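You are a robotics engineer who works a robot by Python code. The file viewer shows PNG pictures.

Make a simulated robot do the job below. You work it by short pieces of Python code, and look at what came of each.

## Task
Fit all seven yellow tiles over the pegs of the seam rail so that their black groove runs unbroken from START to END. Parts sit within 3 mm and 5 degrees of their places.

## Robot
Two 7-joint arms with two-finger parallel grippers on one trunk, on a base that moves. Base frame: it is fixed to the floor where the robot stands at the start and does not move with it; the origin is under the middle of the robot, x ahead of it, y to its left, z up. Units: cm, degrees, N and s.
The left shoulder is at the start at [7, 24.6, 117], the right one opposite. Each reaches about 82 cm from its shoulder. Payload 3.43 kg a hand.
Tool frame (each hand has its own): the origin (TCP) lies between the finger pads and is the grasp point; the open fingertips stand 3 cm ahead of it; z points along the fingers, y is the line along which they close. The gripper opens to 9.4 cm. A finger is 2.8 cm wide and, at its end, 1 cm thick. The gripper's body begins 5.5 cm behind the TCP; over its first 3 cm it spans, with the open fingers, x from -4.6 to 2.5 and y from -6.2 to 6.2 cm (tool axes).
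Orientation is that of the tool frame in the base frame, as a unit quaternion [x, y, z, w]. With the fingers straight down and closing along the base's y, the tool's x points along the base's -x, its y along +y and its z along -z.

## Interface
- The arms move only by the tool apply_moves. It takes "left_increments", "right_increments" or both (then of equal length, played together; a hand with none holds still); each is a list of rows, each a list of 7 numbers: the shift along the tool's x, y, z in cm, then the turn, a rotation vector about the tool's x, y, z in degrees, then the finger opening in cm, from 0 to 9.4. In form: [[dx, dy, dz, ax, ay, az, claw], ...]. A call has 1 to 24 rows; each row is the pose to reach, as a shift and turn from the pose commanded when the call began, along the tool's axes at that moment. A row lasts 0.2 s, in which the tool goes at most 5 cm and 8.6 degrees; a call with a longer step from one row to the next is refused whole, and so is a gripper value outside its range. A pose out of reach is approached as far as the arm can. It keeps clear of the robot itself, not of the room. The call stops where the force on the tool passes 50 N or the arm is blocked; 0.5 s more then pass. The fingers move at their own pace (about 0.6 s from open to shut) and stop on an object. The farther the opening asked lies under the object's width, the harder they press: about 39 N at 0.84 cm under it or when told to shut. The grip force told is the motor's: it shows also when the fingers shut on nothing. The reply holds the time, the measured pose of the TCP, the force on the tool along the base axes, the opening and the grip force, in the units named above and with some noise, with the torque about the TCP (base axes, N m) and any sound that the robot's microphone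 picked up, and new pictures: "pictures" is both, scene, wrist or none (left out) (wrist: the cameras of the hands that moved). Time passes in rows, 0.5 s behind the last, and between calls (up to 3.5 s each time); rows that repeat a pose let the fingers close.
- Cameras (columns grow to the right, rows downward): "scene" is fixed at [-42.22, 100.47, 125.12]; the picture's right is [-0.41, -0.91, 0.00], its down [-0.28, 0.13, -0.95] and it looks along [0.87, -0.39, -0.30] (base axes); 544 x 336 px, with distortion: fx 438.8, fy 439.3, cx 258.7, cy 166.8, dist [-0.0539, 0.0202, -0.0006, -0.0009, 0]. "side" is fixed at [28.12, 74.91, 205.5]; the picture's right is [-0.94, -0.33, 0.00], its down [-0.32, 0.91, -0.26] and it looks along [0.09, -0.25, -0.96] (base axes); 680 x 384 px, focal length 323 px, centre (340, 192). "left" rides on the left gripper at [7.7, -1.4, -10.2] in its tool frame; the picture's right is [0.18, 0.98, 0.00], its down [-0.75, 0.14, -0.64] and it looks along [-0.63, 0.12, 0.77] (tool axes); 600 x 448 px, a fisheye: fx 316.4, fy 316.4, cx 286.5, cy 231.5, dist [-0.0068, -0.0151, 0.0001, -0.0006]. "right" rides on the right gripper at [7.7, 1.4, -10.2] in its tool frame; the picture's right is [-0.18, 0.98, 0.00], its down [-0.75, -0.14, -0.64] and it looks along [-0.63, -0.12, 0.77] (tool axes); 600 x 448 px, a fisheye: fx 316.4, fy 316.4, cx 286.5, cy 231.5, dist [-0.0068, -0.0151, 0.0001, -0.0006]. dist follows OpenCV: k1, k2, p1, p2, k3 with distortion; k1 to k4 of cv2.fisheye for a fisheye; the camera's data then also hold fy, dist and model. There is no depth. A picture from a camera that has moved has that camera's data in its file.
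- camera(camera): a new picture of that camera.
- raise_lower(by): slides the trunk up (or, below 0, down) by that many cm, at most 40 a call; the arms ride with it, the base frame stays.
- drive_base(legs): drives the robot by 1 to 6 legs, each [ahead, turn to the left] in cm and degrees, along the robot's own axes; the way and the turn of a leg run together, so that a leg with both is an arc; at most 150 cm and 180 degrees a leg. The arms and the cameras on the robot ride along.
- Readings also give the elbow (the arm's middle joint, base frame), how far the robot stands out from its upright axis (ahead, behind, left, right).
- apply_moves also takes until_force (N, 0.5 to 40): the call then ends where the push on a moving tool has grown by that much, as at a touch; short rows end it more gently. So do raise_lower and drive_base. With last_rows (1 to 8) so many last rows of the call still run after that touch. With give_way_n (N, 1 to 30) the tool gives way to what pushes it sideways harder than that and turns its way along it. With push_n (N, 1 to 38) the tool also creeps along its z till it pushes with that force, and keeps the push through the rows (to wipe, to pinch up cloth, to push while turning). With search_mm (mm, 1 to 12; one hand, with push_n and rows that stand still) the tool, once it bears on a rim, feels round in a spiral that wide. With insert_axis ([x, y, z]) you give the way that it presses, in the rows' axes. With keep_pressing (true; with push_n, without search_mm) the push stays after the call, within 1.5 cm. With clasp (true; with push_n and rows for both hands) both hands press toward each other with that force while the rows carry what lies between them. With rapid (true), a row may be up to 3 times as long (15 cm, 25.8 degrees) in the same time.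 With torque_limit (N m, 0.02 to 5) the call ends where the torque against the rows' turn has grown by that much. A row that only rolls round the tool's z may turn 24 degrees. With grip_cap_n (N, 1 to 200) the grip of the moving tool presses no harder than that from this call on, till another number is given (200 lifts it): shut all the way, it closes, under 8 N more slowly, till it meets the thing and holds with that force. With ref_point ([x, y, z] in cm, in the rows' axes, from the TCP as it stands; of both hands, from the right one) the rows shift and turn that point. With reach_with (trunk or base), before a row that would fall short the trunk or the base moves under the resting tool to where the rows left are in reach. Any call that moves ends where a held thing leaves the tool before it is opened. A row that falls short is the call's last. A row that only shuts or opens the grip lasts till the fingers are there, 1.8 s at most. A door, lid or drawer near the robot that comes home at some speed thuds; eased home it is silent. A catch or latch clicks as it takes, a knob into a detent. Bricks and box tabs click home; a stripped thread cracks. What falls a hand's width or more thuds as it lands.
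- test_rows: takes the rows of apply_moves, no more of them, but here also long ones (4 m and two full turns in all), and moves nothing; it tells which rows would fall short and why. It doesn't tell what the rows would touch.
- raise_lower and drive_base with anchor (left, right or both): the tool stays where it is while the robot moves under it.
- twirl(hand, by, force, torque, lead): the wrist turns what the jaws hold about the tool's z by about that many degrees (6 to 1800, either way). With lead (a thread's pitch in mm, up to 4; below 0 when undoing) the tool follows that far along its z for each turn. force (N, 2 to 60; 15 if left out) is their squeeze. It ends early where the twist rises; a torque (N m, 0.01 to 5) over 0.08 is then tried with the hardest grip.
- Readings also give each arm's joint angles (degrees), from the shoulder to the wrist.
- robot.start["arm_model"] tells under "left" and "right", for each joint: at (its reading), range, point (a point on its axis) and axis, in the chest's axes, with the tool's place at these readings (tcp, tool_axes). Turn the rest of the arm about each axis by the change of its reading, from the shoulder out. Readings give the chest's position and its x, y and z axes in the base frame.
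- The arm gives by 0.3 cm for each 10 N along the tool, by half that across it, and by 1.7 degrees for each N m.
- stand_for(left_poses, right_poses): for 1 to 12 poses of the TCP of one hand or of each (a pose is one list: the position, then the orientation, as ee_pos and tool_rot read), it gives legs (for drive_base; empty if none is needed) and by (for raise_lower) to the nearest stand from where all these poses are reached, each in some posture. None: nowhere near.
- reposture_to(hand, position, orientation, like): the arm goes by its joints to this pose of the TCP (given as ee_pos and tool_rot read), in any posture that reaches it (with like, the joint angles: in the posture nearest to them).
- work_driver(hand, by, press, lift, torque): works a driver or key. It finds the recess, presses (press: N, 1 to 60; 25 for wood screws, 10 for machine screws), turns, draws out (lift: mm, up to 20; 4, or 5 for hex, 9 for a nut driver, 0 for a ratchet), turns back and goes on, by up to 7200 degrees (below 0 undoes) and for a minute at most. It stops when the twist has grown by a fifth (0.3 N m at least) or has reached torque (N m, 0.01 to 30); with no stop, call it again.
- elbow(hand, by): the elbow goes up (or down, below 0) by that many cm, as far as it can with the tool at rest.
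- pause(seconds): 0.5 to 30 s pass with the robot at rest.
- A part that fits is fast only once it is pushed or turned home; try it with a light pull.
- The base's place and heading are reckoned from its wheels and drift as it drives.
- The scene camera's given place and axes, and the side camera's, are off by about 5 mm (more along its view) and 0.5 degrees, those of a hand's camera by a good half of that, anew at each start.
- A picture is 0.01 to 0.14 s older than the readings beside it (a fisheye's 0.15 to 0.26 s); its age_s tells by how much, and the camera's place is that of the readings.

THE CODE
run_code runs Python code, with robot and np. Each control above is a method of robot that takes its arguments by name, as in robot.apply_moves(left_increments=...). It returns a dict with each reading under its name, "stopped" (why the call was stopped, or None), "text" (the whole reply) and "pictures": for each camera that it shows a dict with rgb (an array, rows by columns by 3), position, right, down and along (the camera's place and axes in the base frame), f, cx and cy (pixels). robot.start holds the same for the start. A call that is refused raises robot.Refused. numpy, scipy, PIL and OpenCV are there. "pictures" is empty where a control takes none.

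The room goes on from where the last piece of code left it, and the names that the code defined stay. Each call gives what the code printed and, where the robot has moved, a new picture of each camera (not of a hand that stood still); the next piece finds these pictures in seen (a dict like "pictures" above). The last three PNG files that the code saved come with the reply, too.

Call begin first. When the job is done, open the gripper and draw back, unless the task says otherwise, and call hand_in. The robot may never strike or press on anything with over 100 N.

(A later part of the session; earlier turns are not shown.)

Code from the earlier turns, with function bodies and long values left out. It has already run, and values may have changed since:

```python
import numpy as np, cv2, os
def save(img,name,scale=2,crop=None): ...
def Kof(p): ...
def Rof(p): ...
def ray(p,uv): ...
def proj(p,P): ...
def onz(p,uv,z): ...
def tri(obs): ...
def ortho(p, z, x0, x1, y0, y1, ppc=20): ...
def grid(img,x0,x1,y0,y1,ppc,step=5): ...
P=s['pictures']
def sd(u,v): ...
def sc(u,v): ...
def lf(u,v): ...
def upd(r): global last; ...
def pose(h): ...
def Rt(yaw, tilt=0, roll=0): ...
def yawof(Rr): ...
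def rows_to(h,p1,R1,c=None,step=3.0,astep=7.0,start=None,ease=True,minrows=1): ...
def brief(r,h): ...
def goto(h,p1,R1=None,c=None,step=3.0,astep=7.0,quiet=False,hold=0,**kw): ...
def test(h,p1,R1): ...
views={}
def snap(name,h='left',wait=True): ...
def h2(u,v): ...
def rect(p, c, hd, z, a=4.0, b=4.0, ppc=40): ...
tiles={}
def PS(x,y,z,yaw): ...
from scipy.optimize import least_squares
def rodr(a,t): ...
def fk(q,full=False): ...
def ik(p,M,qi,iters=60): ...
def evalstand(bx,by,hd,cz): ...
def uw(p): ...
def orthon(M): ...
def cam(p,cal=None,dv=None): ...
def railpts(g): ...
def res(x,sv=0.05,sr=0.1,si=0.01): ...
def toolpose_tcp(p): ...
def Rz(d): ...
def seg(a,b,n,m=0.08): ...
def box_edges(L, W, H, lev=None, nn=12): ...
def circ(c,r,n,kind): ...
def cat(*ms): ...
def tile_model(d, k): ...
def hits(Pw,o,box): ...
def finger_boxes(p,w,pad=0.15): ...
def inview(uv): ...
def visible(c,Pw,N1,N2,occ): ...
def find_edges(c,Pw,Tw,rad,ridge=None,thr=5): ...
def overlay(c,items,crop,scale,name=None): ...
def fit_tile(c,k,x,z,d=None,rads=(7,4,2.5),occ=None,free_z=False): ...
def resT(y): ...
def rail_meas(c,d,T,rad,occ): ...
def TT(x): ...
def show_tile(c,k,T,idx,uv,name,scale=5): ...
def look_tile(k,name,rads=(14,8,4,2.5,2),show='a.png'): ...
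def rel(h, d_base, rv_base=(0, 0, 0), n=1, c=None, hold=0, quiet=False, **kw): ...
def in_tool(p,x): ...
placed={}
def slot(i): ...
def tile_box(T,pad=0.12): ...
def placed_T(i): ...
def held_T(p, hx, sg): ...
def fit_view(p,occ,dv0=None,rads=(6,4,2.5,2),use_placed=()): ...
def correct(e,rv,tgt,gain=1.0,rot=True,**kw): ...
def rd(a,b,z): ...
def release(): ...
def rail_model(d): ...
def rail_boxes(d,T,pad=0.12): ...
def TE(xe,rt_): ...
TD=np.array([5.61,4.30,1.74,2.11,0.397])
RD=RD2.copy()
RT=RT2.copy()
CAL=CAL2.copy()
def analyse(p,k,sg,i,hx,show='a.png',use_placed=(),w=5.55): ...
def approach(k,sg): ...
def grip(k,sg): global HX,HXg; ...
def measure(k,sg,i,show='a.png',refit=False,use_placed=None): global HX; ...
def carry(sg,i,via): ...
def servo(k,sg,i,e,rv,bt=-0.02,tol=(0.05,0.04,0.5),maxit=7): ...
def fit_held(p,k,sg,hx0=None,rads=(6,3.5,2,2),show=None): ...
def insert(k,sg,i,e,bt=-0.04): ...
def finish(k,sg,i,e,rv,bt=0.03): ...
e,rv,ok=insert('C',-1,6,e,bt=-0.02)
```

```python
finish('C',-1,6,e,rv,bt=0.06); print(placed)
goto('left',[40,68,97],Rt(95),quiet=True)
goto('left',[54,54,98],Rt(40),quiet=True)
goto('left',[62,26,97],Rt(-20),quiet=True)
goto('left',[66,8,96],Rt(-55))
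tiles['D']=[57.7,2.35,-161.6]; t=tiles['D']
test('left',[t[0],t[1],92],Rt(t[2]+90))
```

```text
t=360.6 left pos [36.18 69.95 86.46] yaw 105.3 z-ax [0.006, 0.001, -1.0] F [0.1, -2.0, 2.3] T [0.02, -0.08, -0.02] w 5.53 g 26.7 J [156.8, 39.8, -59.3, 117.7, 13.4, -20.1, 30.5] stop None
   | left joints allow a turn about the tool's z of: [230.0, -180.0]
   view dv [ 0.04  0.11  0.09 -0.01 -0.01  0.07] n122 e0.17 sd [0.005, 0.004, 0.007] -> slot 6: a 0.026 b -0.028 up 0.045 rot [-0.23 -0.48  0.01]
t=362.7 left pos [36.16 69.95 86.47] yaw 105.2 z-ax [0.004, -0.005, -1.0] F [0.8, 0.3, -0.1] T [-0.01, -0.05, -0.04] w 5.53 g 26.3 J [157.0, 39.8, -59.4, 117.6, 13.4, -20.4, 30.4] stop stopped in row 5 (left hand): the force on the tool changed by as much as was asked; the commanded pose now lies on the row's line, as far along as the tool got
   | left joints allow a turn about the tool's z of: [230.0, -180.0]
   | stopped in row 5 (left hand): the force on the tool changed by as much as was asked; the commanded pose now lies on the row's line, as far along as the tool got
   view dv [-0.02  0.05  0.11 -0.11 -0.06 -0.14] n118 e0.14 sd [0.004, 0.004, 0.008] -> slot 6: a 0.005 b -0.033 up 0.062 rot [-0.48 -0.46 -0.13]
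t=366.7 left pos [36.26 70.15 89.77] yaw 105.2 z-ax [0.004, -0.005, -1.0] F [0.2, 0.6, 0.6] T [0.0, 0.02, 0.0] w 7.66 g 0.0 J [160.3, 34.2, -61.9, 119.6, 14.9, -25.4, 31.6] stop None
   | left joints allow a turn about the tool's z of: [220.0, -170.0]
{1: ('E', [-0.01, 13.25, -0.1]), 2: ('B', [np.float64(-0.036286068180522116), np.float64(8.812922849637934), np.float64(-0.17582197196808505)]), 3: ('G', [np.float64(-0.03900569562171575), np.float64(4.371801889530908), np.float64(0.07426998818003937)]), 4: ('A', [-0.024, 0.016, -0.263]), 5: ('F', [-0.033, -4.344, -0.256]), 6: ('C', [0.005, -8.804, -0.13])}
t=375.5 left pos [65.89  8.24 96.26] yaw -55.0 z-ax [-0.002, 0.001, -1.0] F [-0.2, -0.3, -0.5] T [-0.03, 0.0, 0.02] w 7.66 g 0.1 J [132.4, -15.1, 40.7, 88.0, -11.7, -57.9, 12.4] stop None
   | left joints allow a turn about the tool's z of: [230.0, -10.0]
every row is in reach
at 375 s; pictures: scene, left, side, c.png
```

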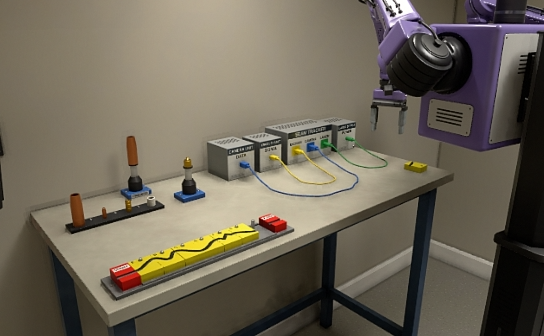

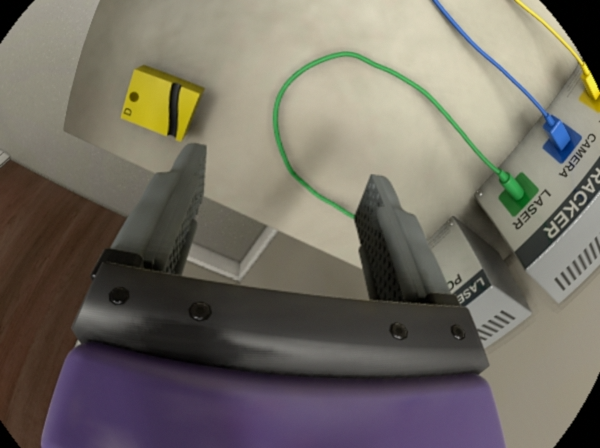

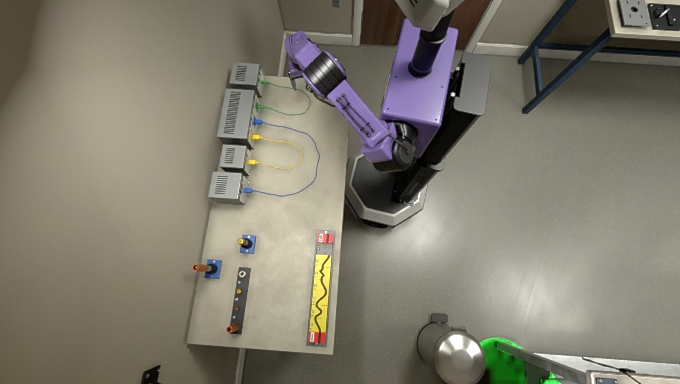

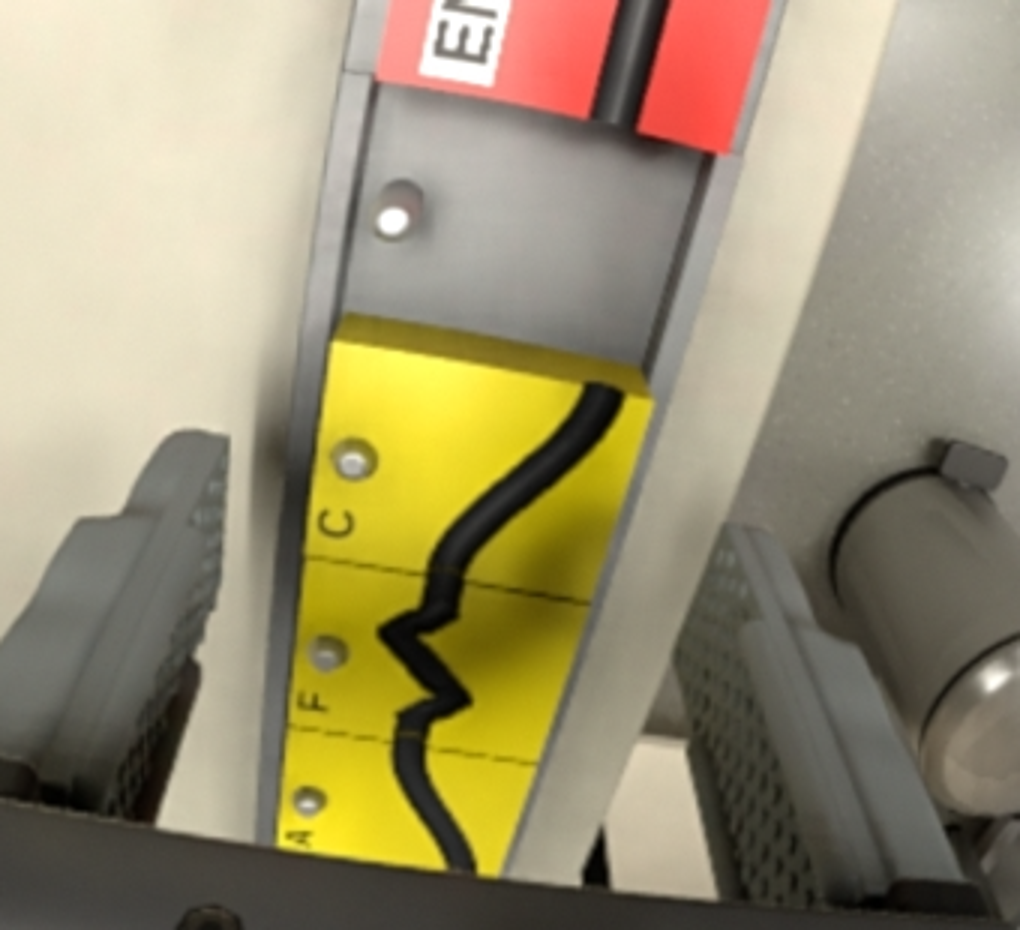

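```python
def fit_placed(p,ids,w=7.6,show=None):
    # camera pose from the rail, then each placed tile's a, b, yaw
    occ=finger_boxes(p,w,0.3); dv,PP,uv,e,sd=fit_view(p,occ,use_placed=ids); c=cam(p,CAL,dv); out={}
    for i in ids:
        k,x=placed[i]; x=np.array(x,float); m=tile_model(TD,k); t0,R0_=TT(RT)
        oc=occ+[tile_box(placed_T(j),0.0) for j in placed if j!=i]
        W=lambda y,P_:R0_.apply(Rz(y[2]).apply(P_)+[y[0],y[1],0])+t0
        for rad in(3,2,1.5):
            Q=W(x,m[0]); Rq=R0_*Rz(x[2]); ok=m[5]&(m[4]==0)&visible(c,Q,Rq.apply(m[2]),Rq.apply(m[3]),oc)
            if ok.sum()<10: break
            u2,n2,g=find_edges(c,Q[ok],Rq.apply(m[1][ok]),rad); idx=np.where(ok)[0][g]
            x0_=x.copy(); x=least_squares(lambda y:np.r_[((proj(c,W(y,m[0][idx]))-u2[g])*n2[g]).sum(1),(y-x0_)*0.3],x,loss='cauchy',f_scale=0.4).x
        out[i]=x; print(i,k,'a %.3f  b-offset %.3f  yaw %.2f'%(x[0],x[1]-(4-i)*RD[0],x[2]),ok.sum())
    return out
o=fit_placed(views['afterC'],[5,6]); placed[6]=('C',list(o[6])); print('gap',o[6][1]-TD[1]/2+RD[5])
goto('left',[t[0],t[1],92],Rt(t[2]+90),c=7.6,step=1.5,astep=4)
x=look_tile('D','D3')
if approach('D',-1): grip('D',-1)
```

```text
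5 F a -0.032  b-offset 0.057  yaw -0.02 48
6 C a -0.002  b-offset 0.011  yaw -0.22 48
gap 4.500356719858761
t=377.7 left pos [57.81  2.15 91.94] yaw -71.4 z-ax [-0.006, -0.001, -1.0] F [0.3, 0.0, -1.3] T [-0.01, 0.01, 0.0] w 7.66 g 0.0 J [121.0, -15.5, 54.6, 92.7, -36.6, -59.5, 23.7] stop None
   | left joints allow a turn about the tool's z of: [220.0, -20.0]
tile D [  57.84    2.27 -161.84   84.  ] 78 0.11
t=380.5 left pos [57.84  2.34 87.71] yaw -72.0 z-ax [0.001, 0.002, -1.0] F [0.2, -0.8, 0.6] T [0.01, -0.02, -0.02] w 7.66 g 0.1 J [113.5, -15.9, 53.1, 91.2, -45.7, -58.3, 27.1] stop None
   | left joints allow a turn about the tool's z of: [220.0, -30.0]
tile D [  57.82    2.33 -161.68   84.01] 73 0.16
   in tool [0.05 0.03 3.83] 0.27
tile D [  57.74    2.37 -161.91   83.96] 68 0.25
   in tool [-0.05 -0.1   2.11] -0.27
tile D [  57.87    2.32 -161.65   84.01] 70 0.19
   in tool [-0.01 -0.05  1.64] 0.42
t=386.9 left pos [57.8   2.56 85.59] yaw -72.2 z-ax [-0.0, 0.003, -1.0] F [-0.5, -0.6, -0.6] T [-0.01, 0.03, -0.03] w 5.55 g 26.6 J [108.8, -15.7, 52.8, 89.5, -50.2, -59.0, 28.9] stop None
   | left joints allow a turn about the tool's z of: [220.0, -40.0]
t=388.6 left pos [57.77  2.38 87.53] yaw -72.2 z-ax [-0.0, 0.003, -1.0] F [0.4, -0.2, -0.5] T [-0.02, -0.02, 0.01] w 5.55 g 26.3 J [111.0, -14.2, 54.9, 91.2, -48.6, -61.0, 29.4] stop None
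   | left joints allow a turn about the tool's z of: [220.0, -50.0]
held [ 0.02 -0.05  1.64  0.25 -0.2   0.14] 57 0.27
at 389 s; pictures: scene, left, side, a.png, b.png
```

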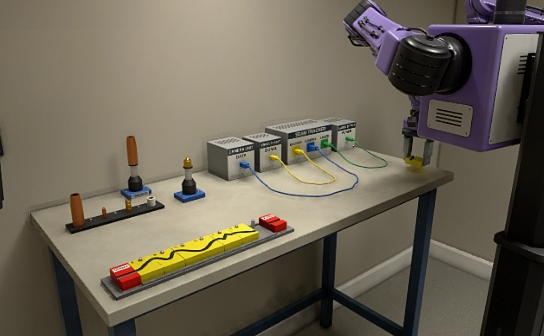

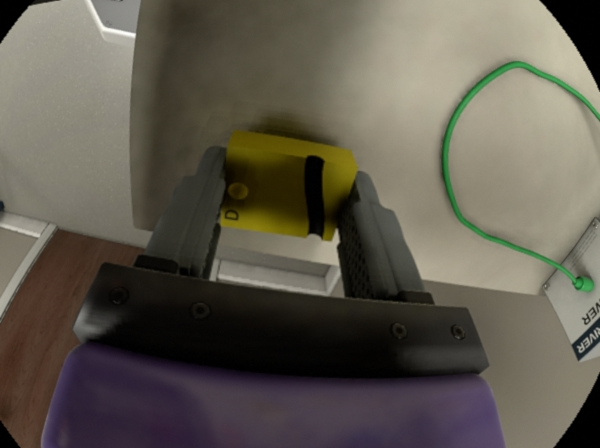

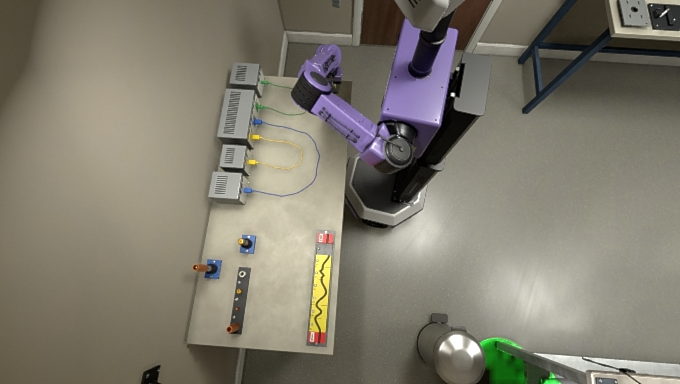

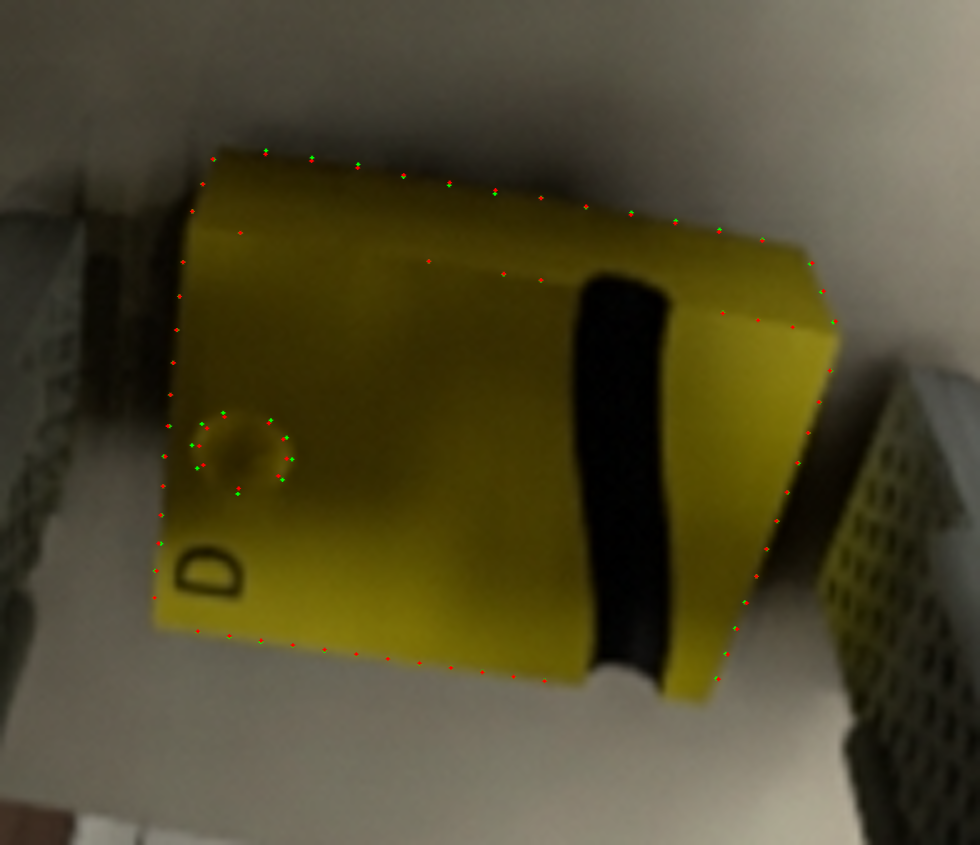

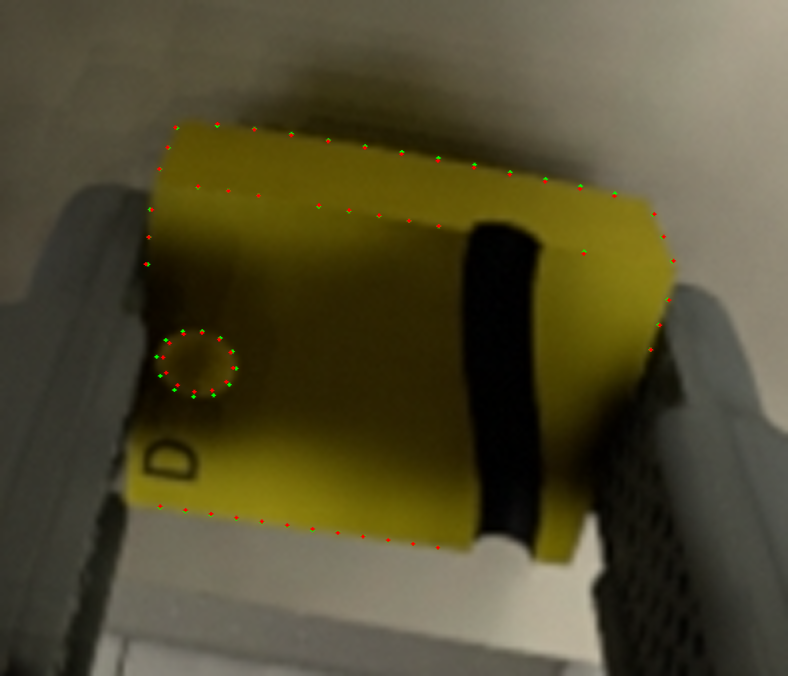

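```python
goto('left',[61,5,94],Rt(-60),step=1.5,quiet=True)
carry(-1,7,[([62,30,97],-5),([52,56,97],50),([42,66,96],95)])
e,rv=measure('D',-1,7,refit=True,show='b.png')
e,rv,ok=servo('D',-1,7,e,rv,bt=-0.025,tol=(0.05,0.03,0.4),maxit=9); print(ok)
```

```text
t=399.9 left pos [37.29 65.65 91.94] yaw 105.1 z-ax [0.004, 0.005, -1.0] F [-0.6, -0.1, 0.3] T [0.0, 0.02, -0.02] w 5.55 g 26.8 J [163.5, 26.6, -59.5, 129.1, 10.2, -22.8, 38.6] stop None
   | left joints allow a turn about the tool's z of: [220.0, -170.0]
   held [ 0.06 -0.06  1.6   0.29  0.01  0.08] 60 0.22
   view dv [ 0.04  0.07 -0.07 -0.    0.09 -0.05] n93 e0.19 sd [0.015, 0.014, 0.018] -> slot 7: a 0.022 b 0.058 up 5.662 rot [ 0.21 -0.4  -0.11]
   view dv [-0.04 -0.04  0.04  0.05  0.09 -0.06] n100 e0.15 sd [0.01, 0.009, 0.013] -> slot 7: a -0.007 b 0.153 up 2.964 rot [ 0.17 -0.45 -0.19]
   view dv [ 0.21 -0.03  0.01 -0.06 -0.03  0.  ] n71 e0.18 sd [0.011, 0.026, 0.017] -> slot 7: a -0.019 b -0.162 up 2.182 rot [ 0.07 -0.37 -0.12]
   view dv [ 0.03 -0.04  0.09  0.04  0.09 -0.08] n91 e0.16 sd [0.009, 0.009, 0.013] -> slot 7: a -0.021 b 0.110 up 2.190 rot [ 0.06 -0.36 -0.18]
   view dv [ 0.07 -0.   -0.01  0.08  0.05 -0.05] n92 e0.15 sd [0.008, 0.009, 0.013] -> slot 7: a 0.054 b 0.048 up 2.171 rot [ 0.22 -0.37 -0.14]
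   view dv [-0.11 -0.02 -0.05 -0.01  0.07 -0.09] n96 e0.16 sd [0.008, 0.009, 0.012] -> slot 7: a -0.071 b 0.021 up 2.166 rot [ 0.15 -0.47 -0.14]
   view dv [ 0.08 -0.2   0.06 -0.08  0.03 -0.06] n78 e0.17 sd [0.01, 0.024, 0.015] -> slot 7: a 0.013 b -0.191 up 2.001 rot [ 0.11 -0.47 -0.14]
   view dv [-0.    0.01  0.08  0.01  0.09 -0.02] n92 e0.16 sd [0.009, 0.009, 0.013] -> slot 7: a -0.054 b 0.046 up 2.354 rot [ 0.16 -0.35 -0.16]
   view dv [-0.03  0.03  0.01 -0.03  0.09 -0.08] n91 e0.14 sd [0.009, 0.009, 0.013] -> slot 7: a -0.041 b 0.048 up 2.430 rot [ 0.13 -0.4  -0.15]
   view dv [ 0.06 -0.11 -0.02  0.03  0.13 -0.07] n87 e0.18 sd [0.009, 0.009, 0.013] -> slot 7: a -0.046 b 0.048 up 2.227 rot [ 0.16 -0.43 -0.15]
   view dv [-0.02 -0.07  0.   -0.02  0.1  -0.06] n93 e0.14 sd [0.009, 0.009, 0.013] -> slot 7: a 0.040 b -0.017 up 2.303 rot [ 0.22 -0.3  -0.18]
False
at 414 s; pictures: scene, left, side, b.png, a.png
```

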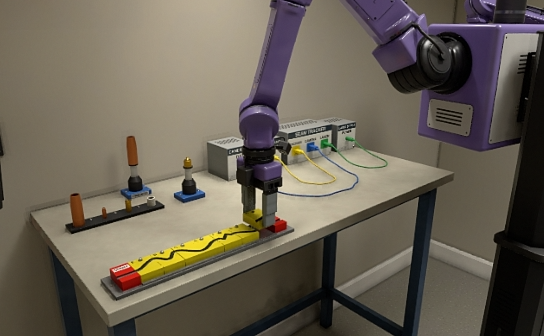

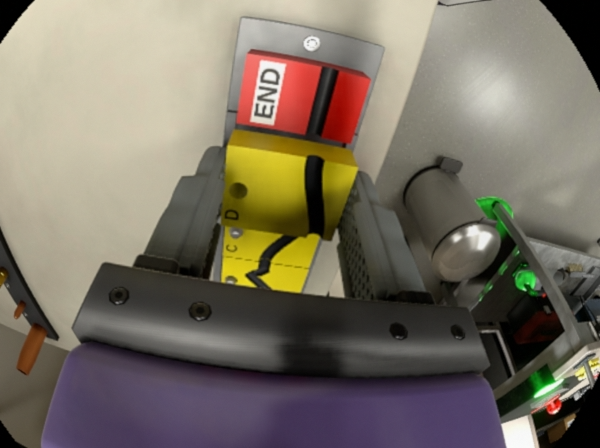

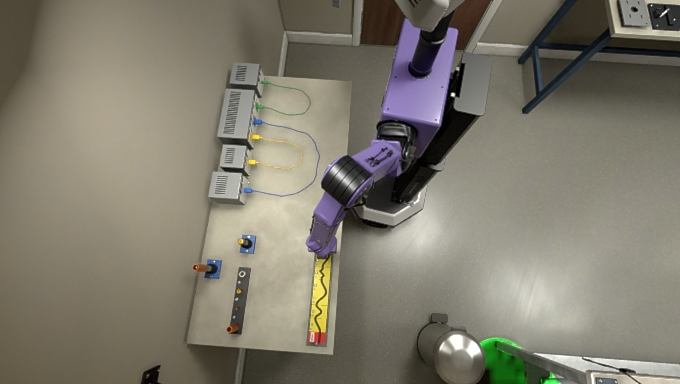

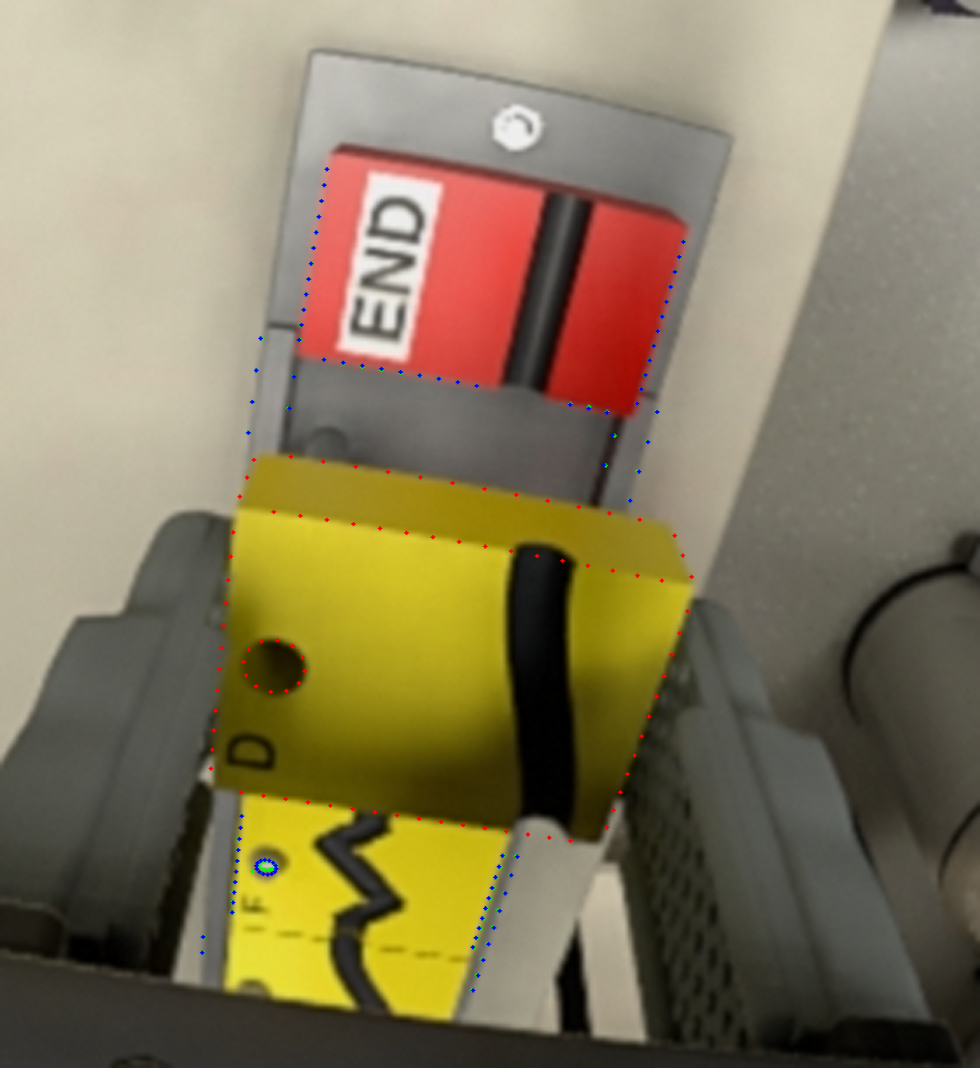

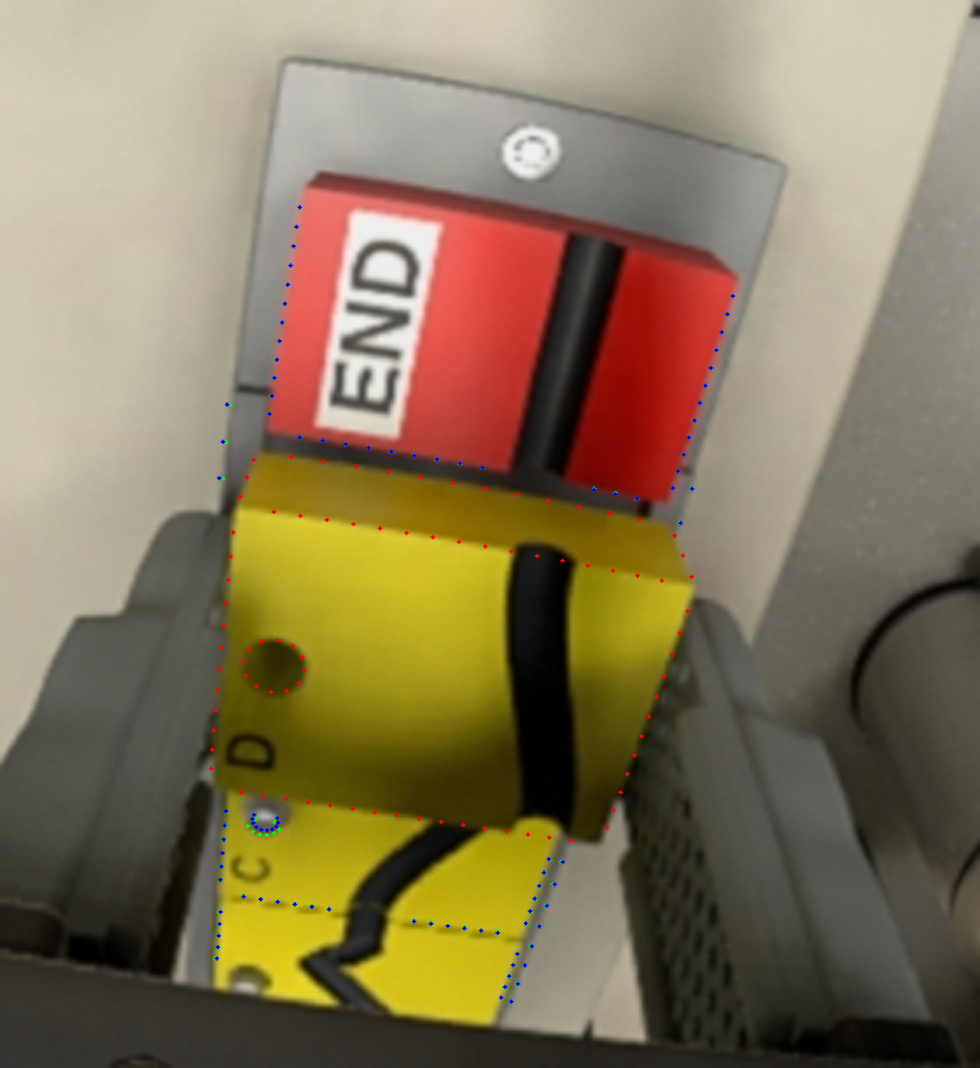

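```python
r=rel('left',rd(-0.01,0.0,-0.95),n=12,until_force=5)
e,rv=measure('D',-1,7)
```

```text
t=417.5 left pos [37.5  65.4  87.53] yaw 105.1 z-ax [0.001, 0.002, -1.0] F [-3.0, -0.5, 0.5] T [-0.05, 0.07, 0.04] w 5.55 g 26.2 J [157.8, 34.1, -55.9, 126.5, 8.9, -15.6, 36.8] stop None
   | left joints allow a turn about the tool's z of: [240.0, -180.0]
   view dv [-0.    0.02 -0.07  0.05  0.08 -0.12] n77 e0.15 sd [0.009, 0.023, 0.014] -> slot 7: a 0.060 b -0.091 up 1.238 rot [ 0.21 -0.15 -0.06]
at 418 s; pictures: scene, left, side, a.png
```

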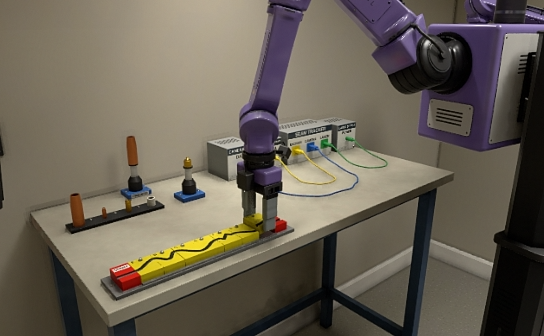

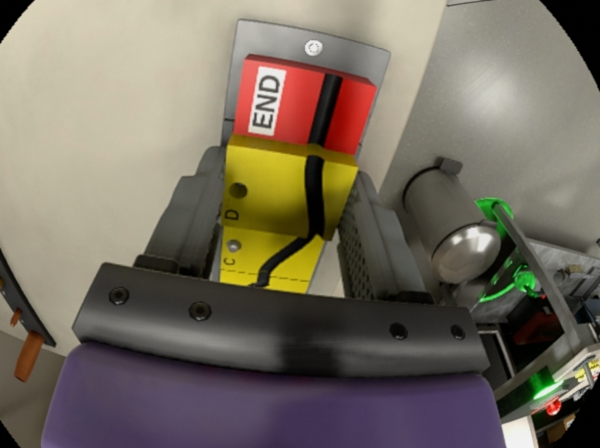

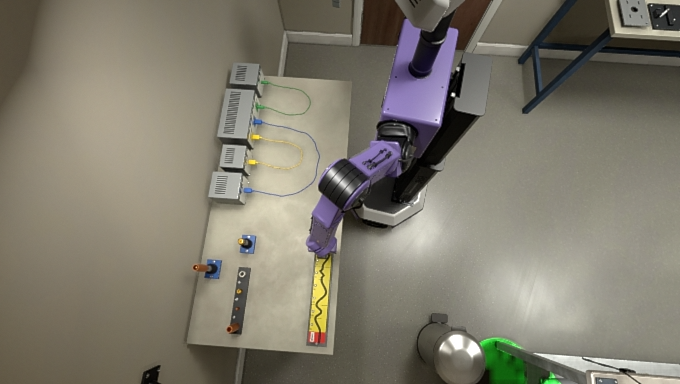

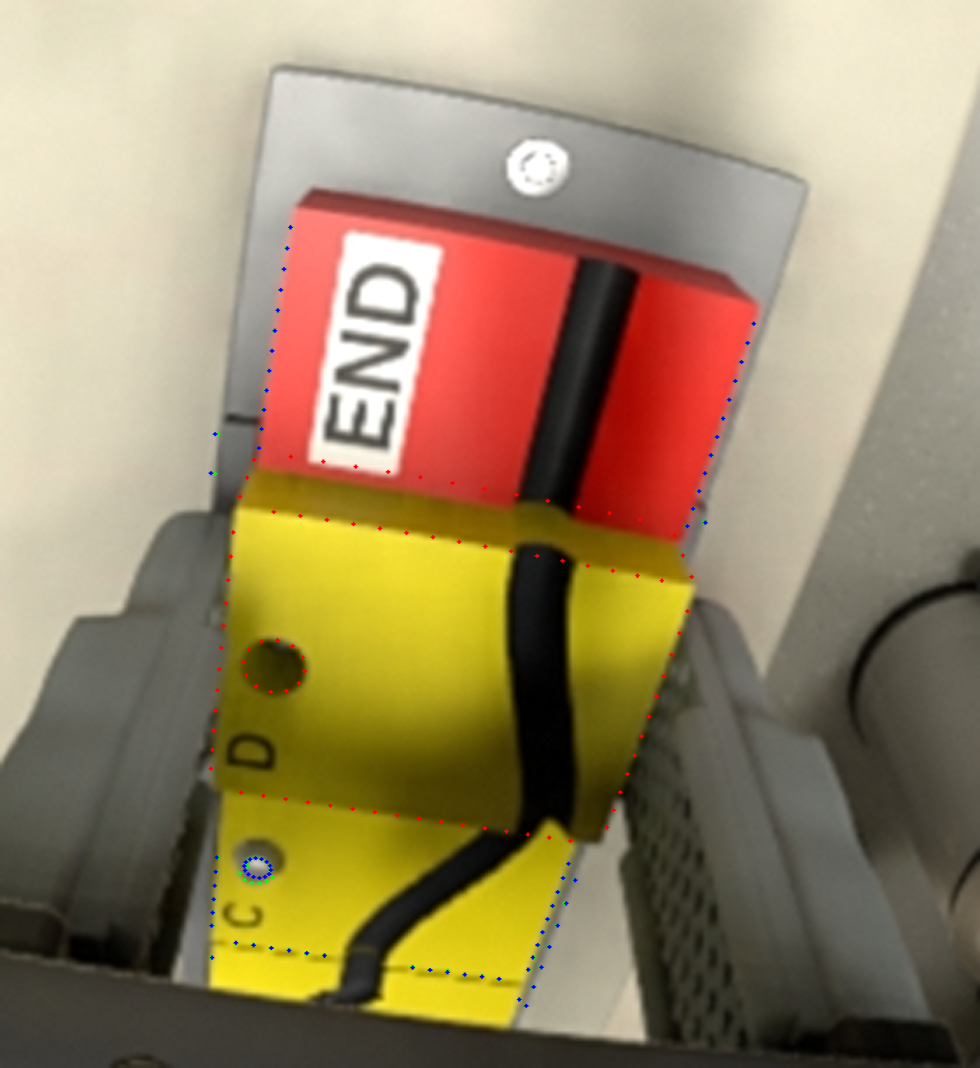

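```python
r=rel('left',rd(-0.08,0.03,-0.1),n=2,until_force=6)
r=rel('left',rd(0,0,-1.7),n=17,until_force=5)
e,rv=measure('D',-1,7)
```

```text
t=418.8 left pos [37.46 65.42 87.5 ] yaw 105.1 z-ax [-0.002, 0.001, -1.0] F [-0.2, -0.3, 0.2] T [0.0, 0.01, -0.03] w 5.55 g 27.1 J [158.0, 34.2, -56.2, 126.6, 8.8, -15.5, 36.5] stop None
   | left joints allow a turn about the tool's z of: [240.0, -180.0]
t=422.4 left pos [37.51 65.58 86.43] yaw 105.1 z-ax [-0.002, 0.001, -1.0] F [-0.1, -0.4, 0.5] T [-0.05, 0.02, 0.03] w 5.55 g 26.3 J [156.4, 36.2, -55.2, 125.6, 8.5, -13.9, 36.1] stop stopped in row 15 (left hand): the force on the tool changed by as much as was asked; the commanded pose now lies on the row's line, as far along as the tool got
   | left joints allow a turn about the tool's z of: [250.0, -180.0]
   | stopped in row 15 (left hand): the force on the tool changed by as much as was asked; the commanded pose now lies on the row's line, as far along as the tool got
   view dv [ 0.01  0.03 -0.05 -0.01  0.03 -0.1 ] n71 e0.12 sd [0.005, 0.014, 0.011] -> slot 7: a 0.015 b -0.068 up 0.042 rot [ 0.06 -0.23 -0.11]
at 423 s; pictures: scene, left, side, a.png
```

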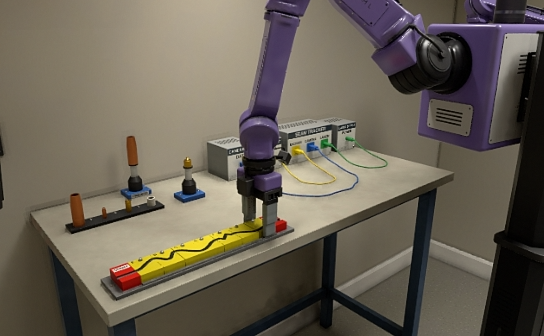

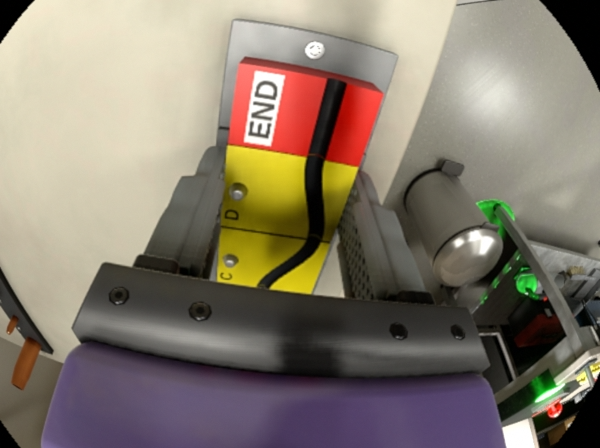

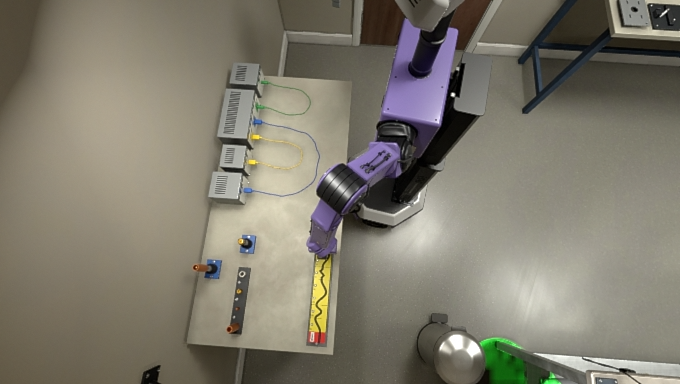

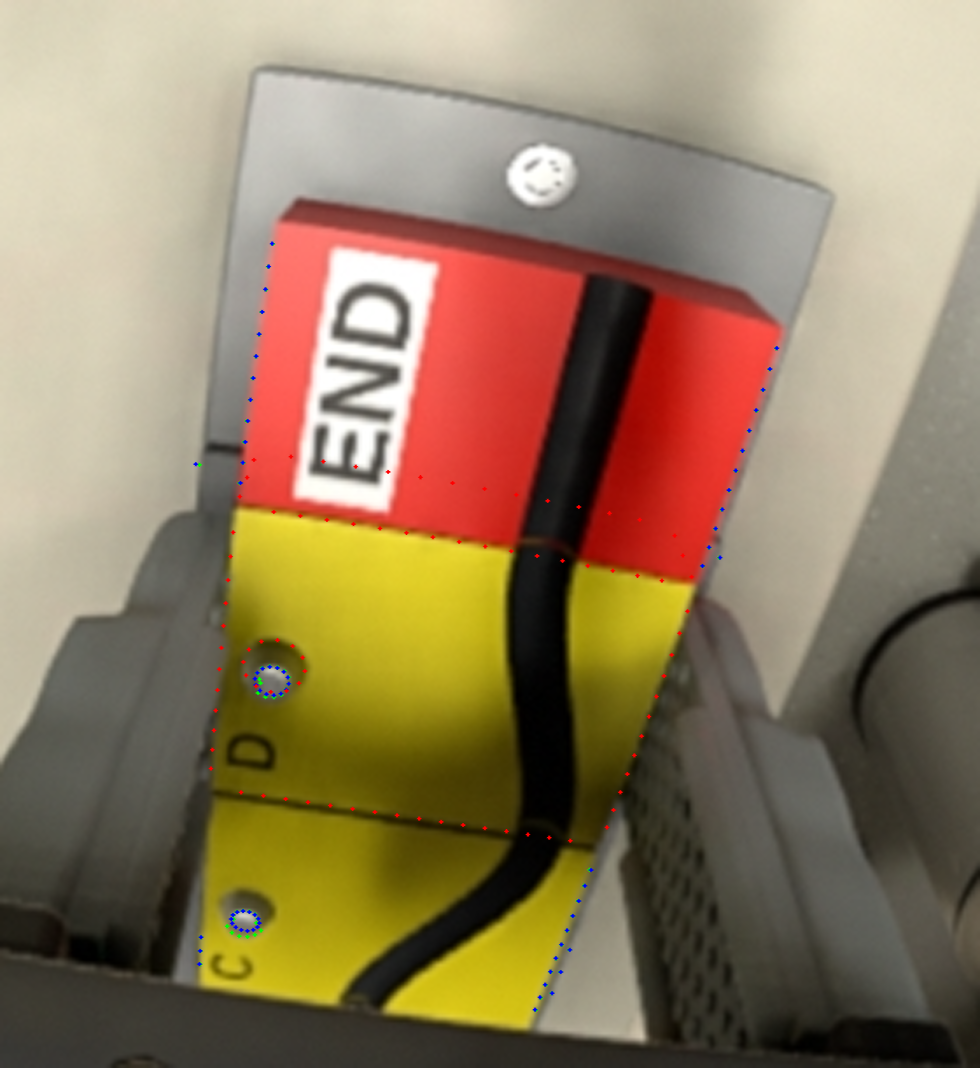

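```python
placed[7]=('D',[0.015,-3*RD[0]-0.045,-0.1])
release()
goto('left',[37,67,93],Rt(105),c=9.4,quiet=True)
p=snap('f0'); o=fit_placed(p,[7,6,5],9.4)
goto('left',[38,72,97],Rt(15),quiet=True); p=snap('f1'); o=fit_placed(p,[7,6,5,4],9.4)
goto('left',[34,85,97],Rt(15),quiet=True); p=snap('f2'); o=fit_placed(p,[4,3,2,1],9.4)
goto('left',[35,78,102],Rt(15),quiet=True); p=snap('f3')
im=rect(cam(p),RT[:2],RT[2],RT[3],5,21,36); save(im,'a.png',1)
save(views['f1']['rgb'],'b.png',2); save(views['f2']['rgb'],'c.png',2)
```

```text
t=426.4 left pos [37.28 65.56 89.82] yaw 105.1 z-ax [-0.002, 0.001, -1.0] F [0.8, -0.1, 0.3] T [0.02, 0.0, 0.01] w 7.64 g 0.1 J [160.8, 30.1, -58.0, 128.2, 10.1, -19.2, 37.1] stop None
   | left joints allow a turn about the tool's z of: [230.0, -180.0]
7 D a 0.026  b-offset -0.012  yaw 0.28 48
6 C a -0.016  b-offset 0.038  yaw 0.15 48
5 F a -0.045  b-offset 0.090  yaw -0.11 48
7 D a 0.027  b-offset 0.002  yaw 0.16 24
6 C a -0.016  b-offset 0.030  yaw 0.10 36
5 F a -0.035  b-offset 0.039  yaw -0.44 24
4 A a -0.029  b-offset -0.062  yaw -0.40 36
4 A a -0.020  b-offset 0.092  yaw -0.39 24
3 G a -0.015  b-offset -0.022  yaw -0.37 36
2 B a -0.040  b-offset 0.013  yaw -0.23 24
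1 E a -0.016  b-offset 0.086  yaw -0.19 36
at 435 s; pictures: scene, left, side, a.png, b.png, c.png
```

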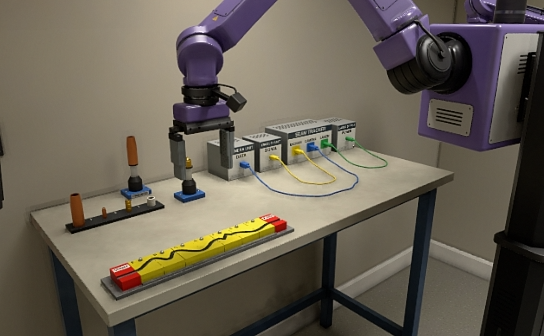

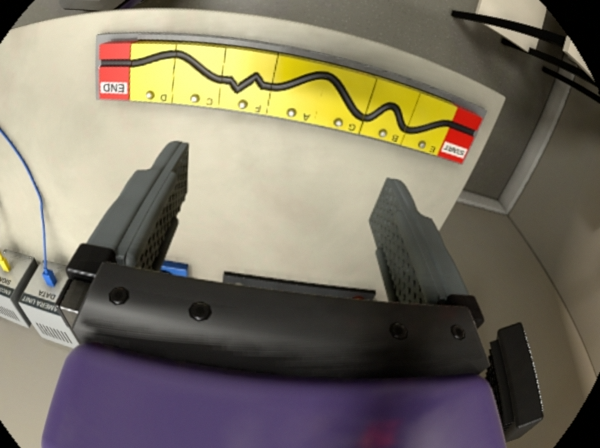

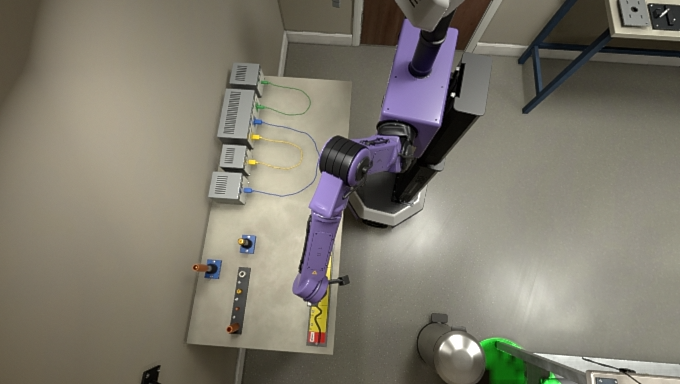

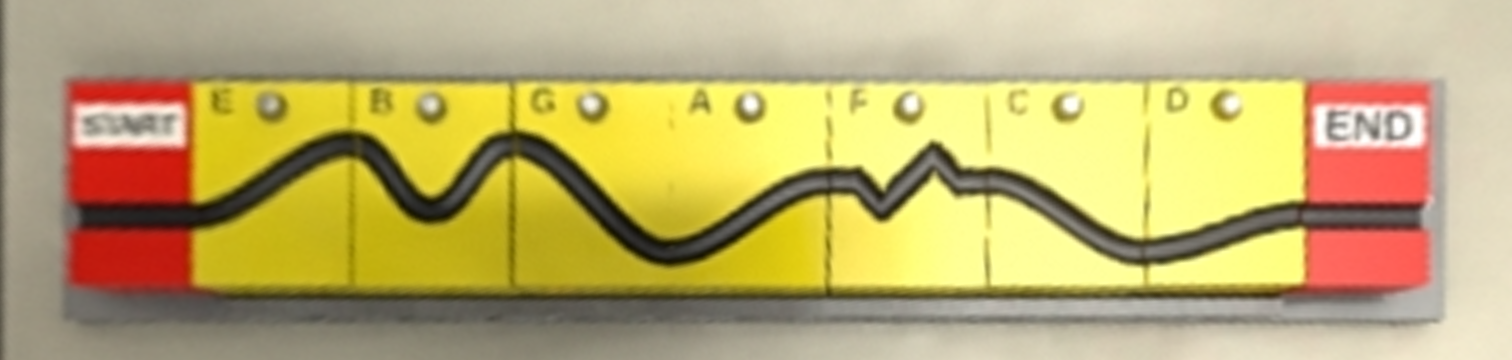

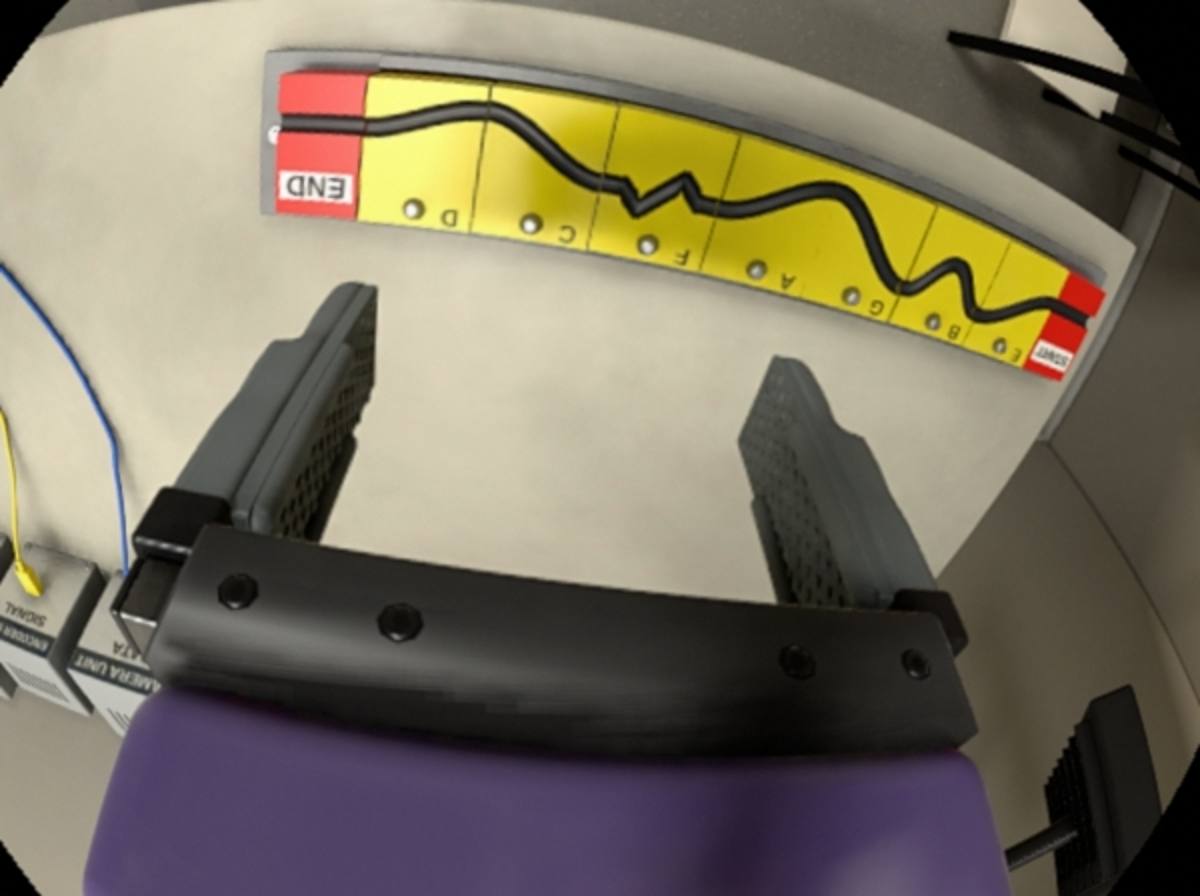

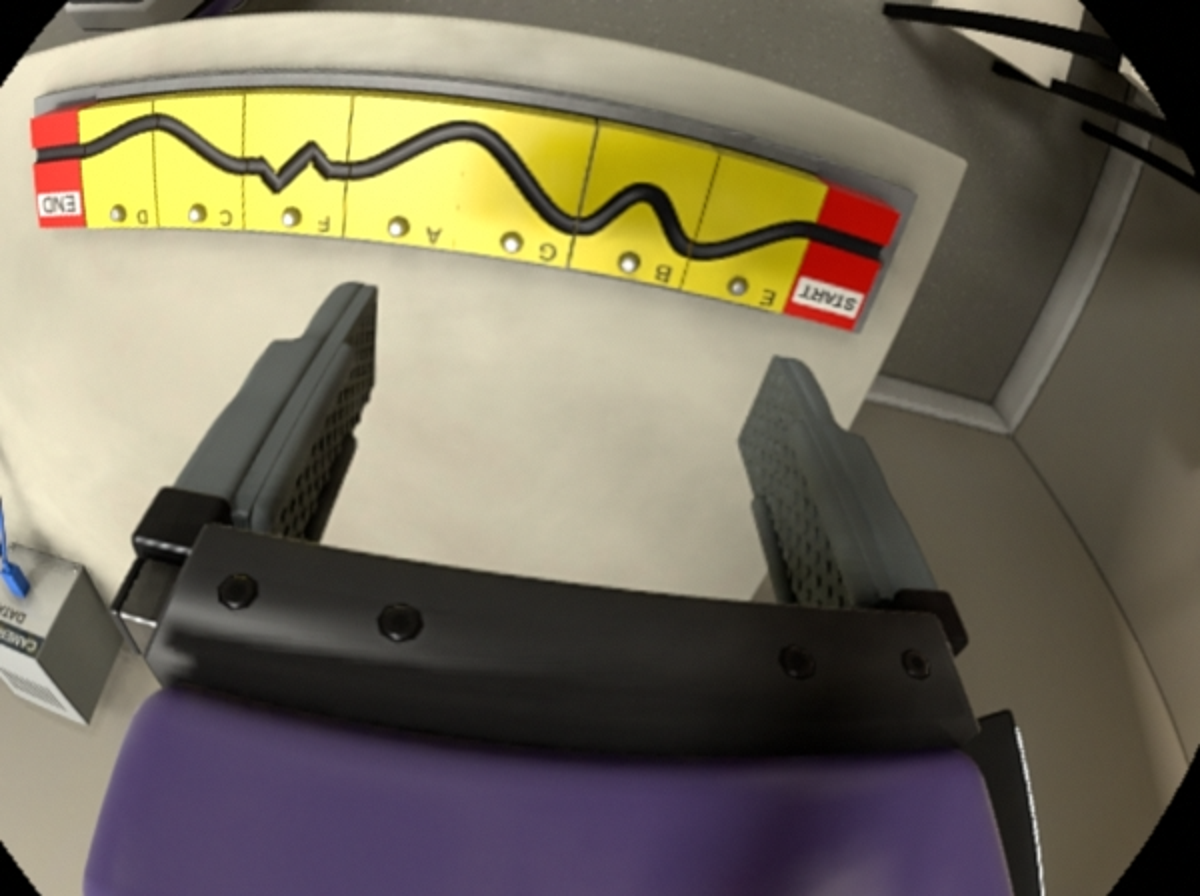

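```python
goto('left',[46,66,108],Rt(15),quiet=True)
goto('left',[58,46,110],Rt(5))
upd(robot.pause(seconds=2))
a=robot.camera(camera='scene')['pictures']['scene']['rgb']
save(np.vstack([P['scene']['rgb'][100:330,20:470],a[100:330,20:470]]),'a.png',2.6)
```

```text
t=439.4 left pos [ 57.38  46.63 109.92] yaw 5.5 z-ax [0.006, 0.002, -1.0] F [0.2, -0.2, 0.4] T [0.03, -0.01, -0.02] w 9.34 g 0.1 J [169.7, -19.8, -22.9, 123.4, 44.9, -67.0, -17.0] stop None
   | left hand out of reach, approached as far as the arm can: row 8 (row 8: the arm would meet the robot's body; short by 0.7 cm and 0.0 degrees)
   | left joints allow a turn about the tool's z of: [150.0, 0.0]
at 441 s; pictures: scene, left, side, a.png
```

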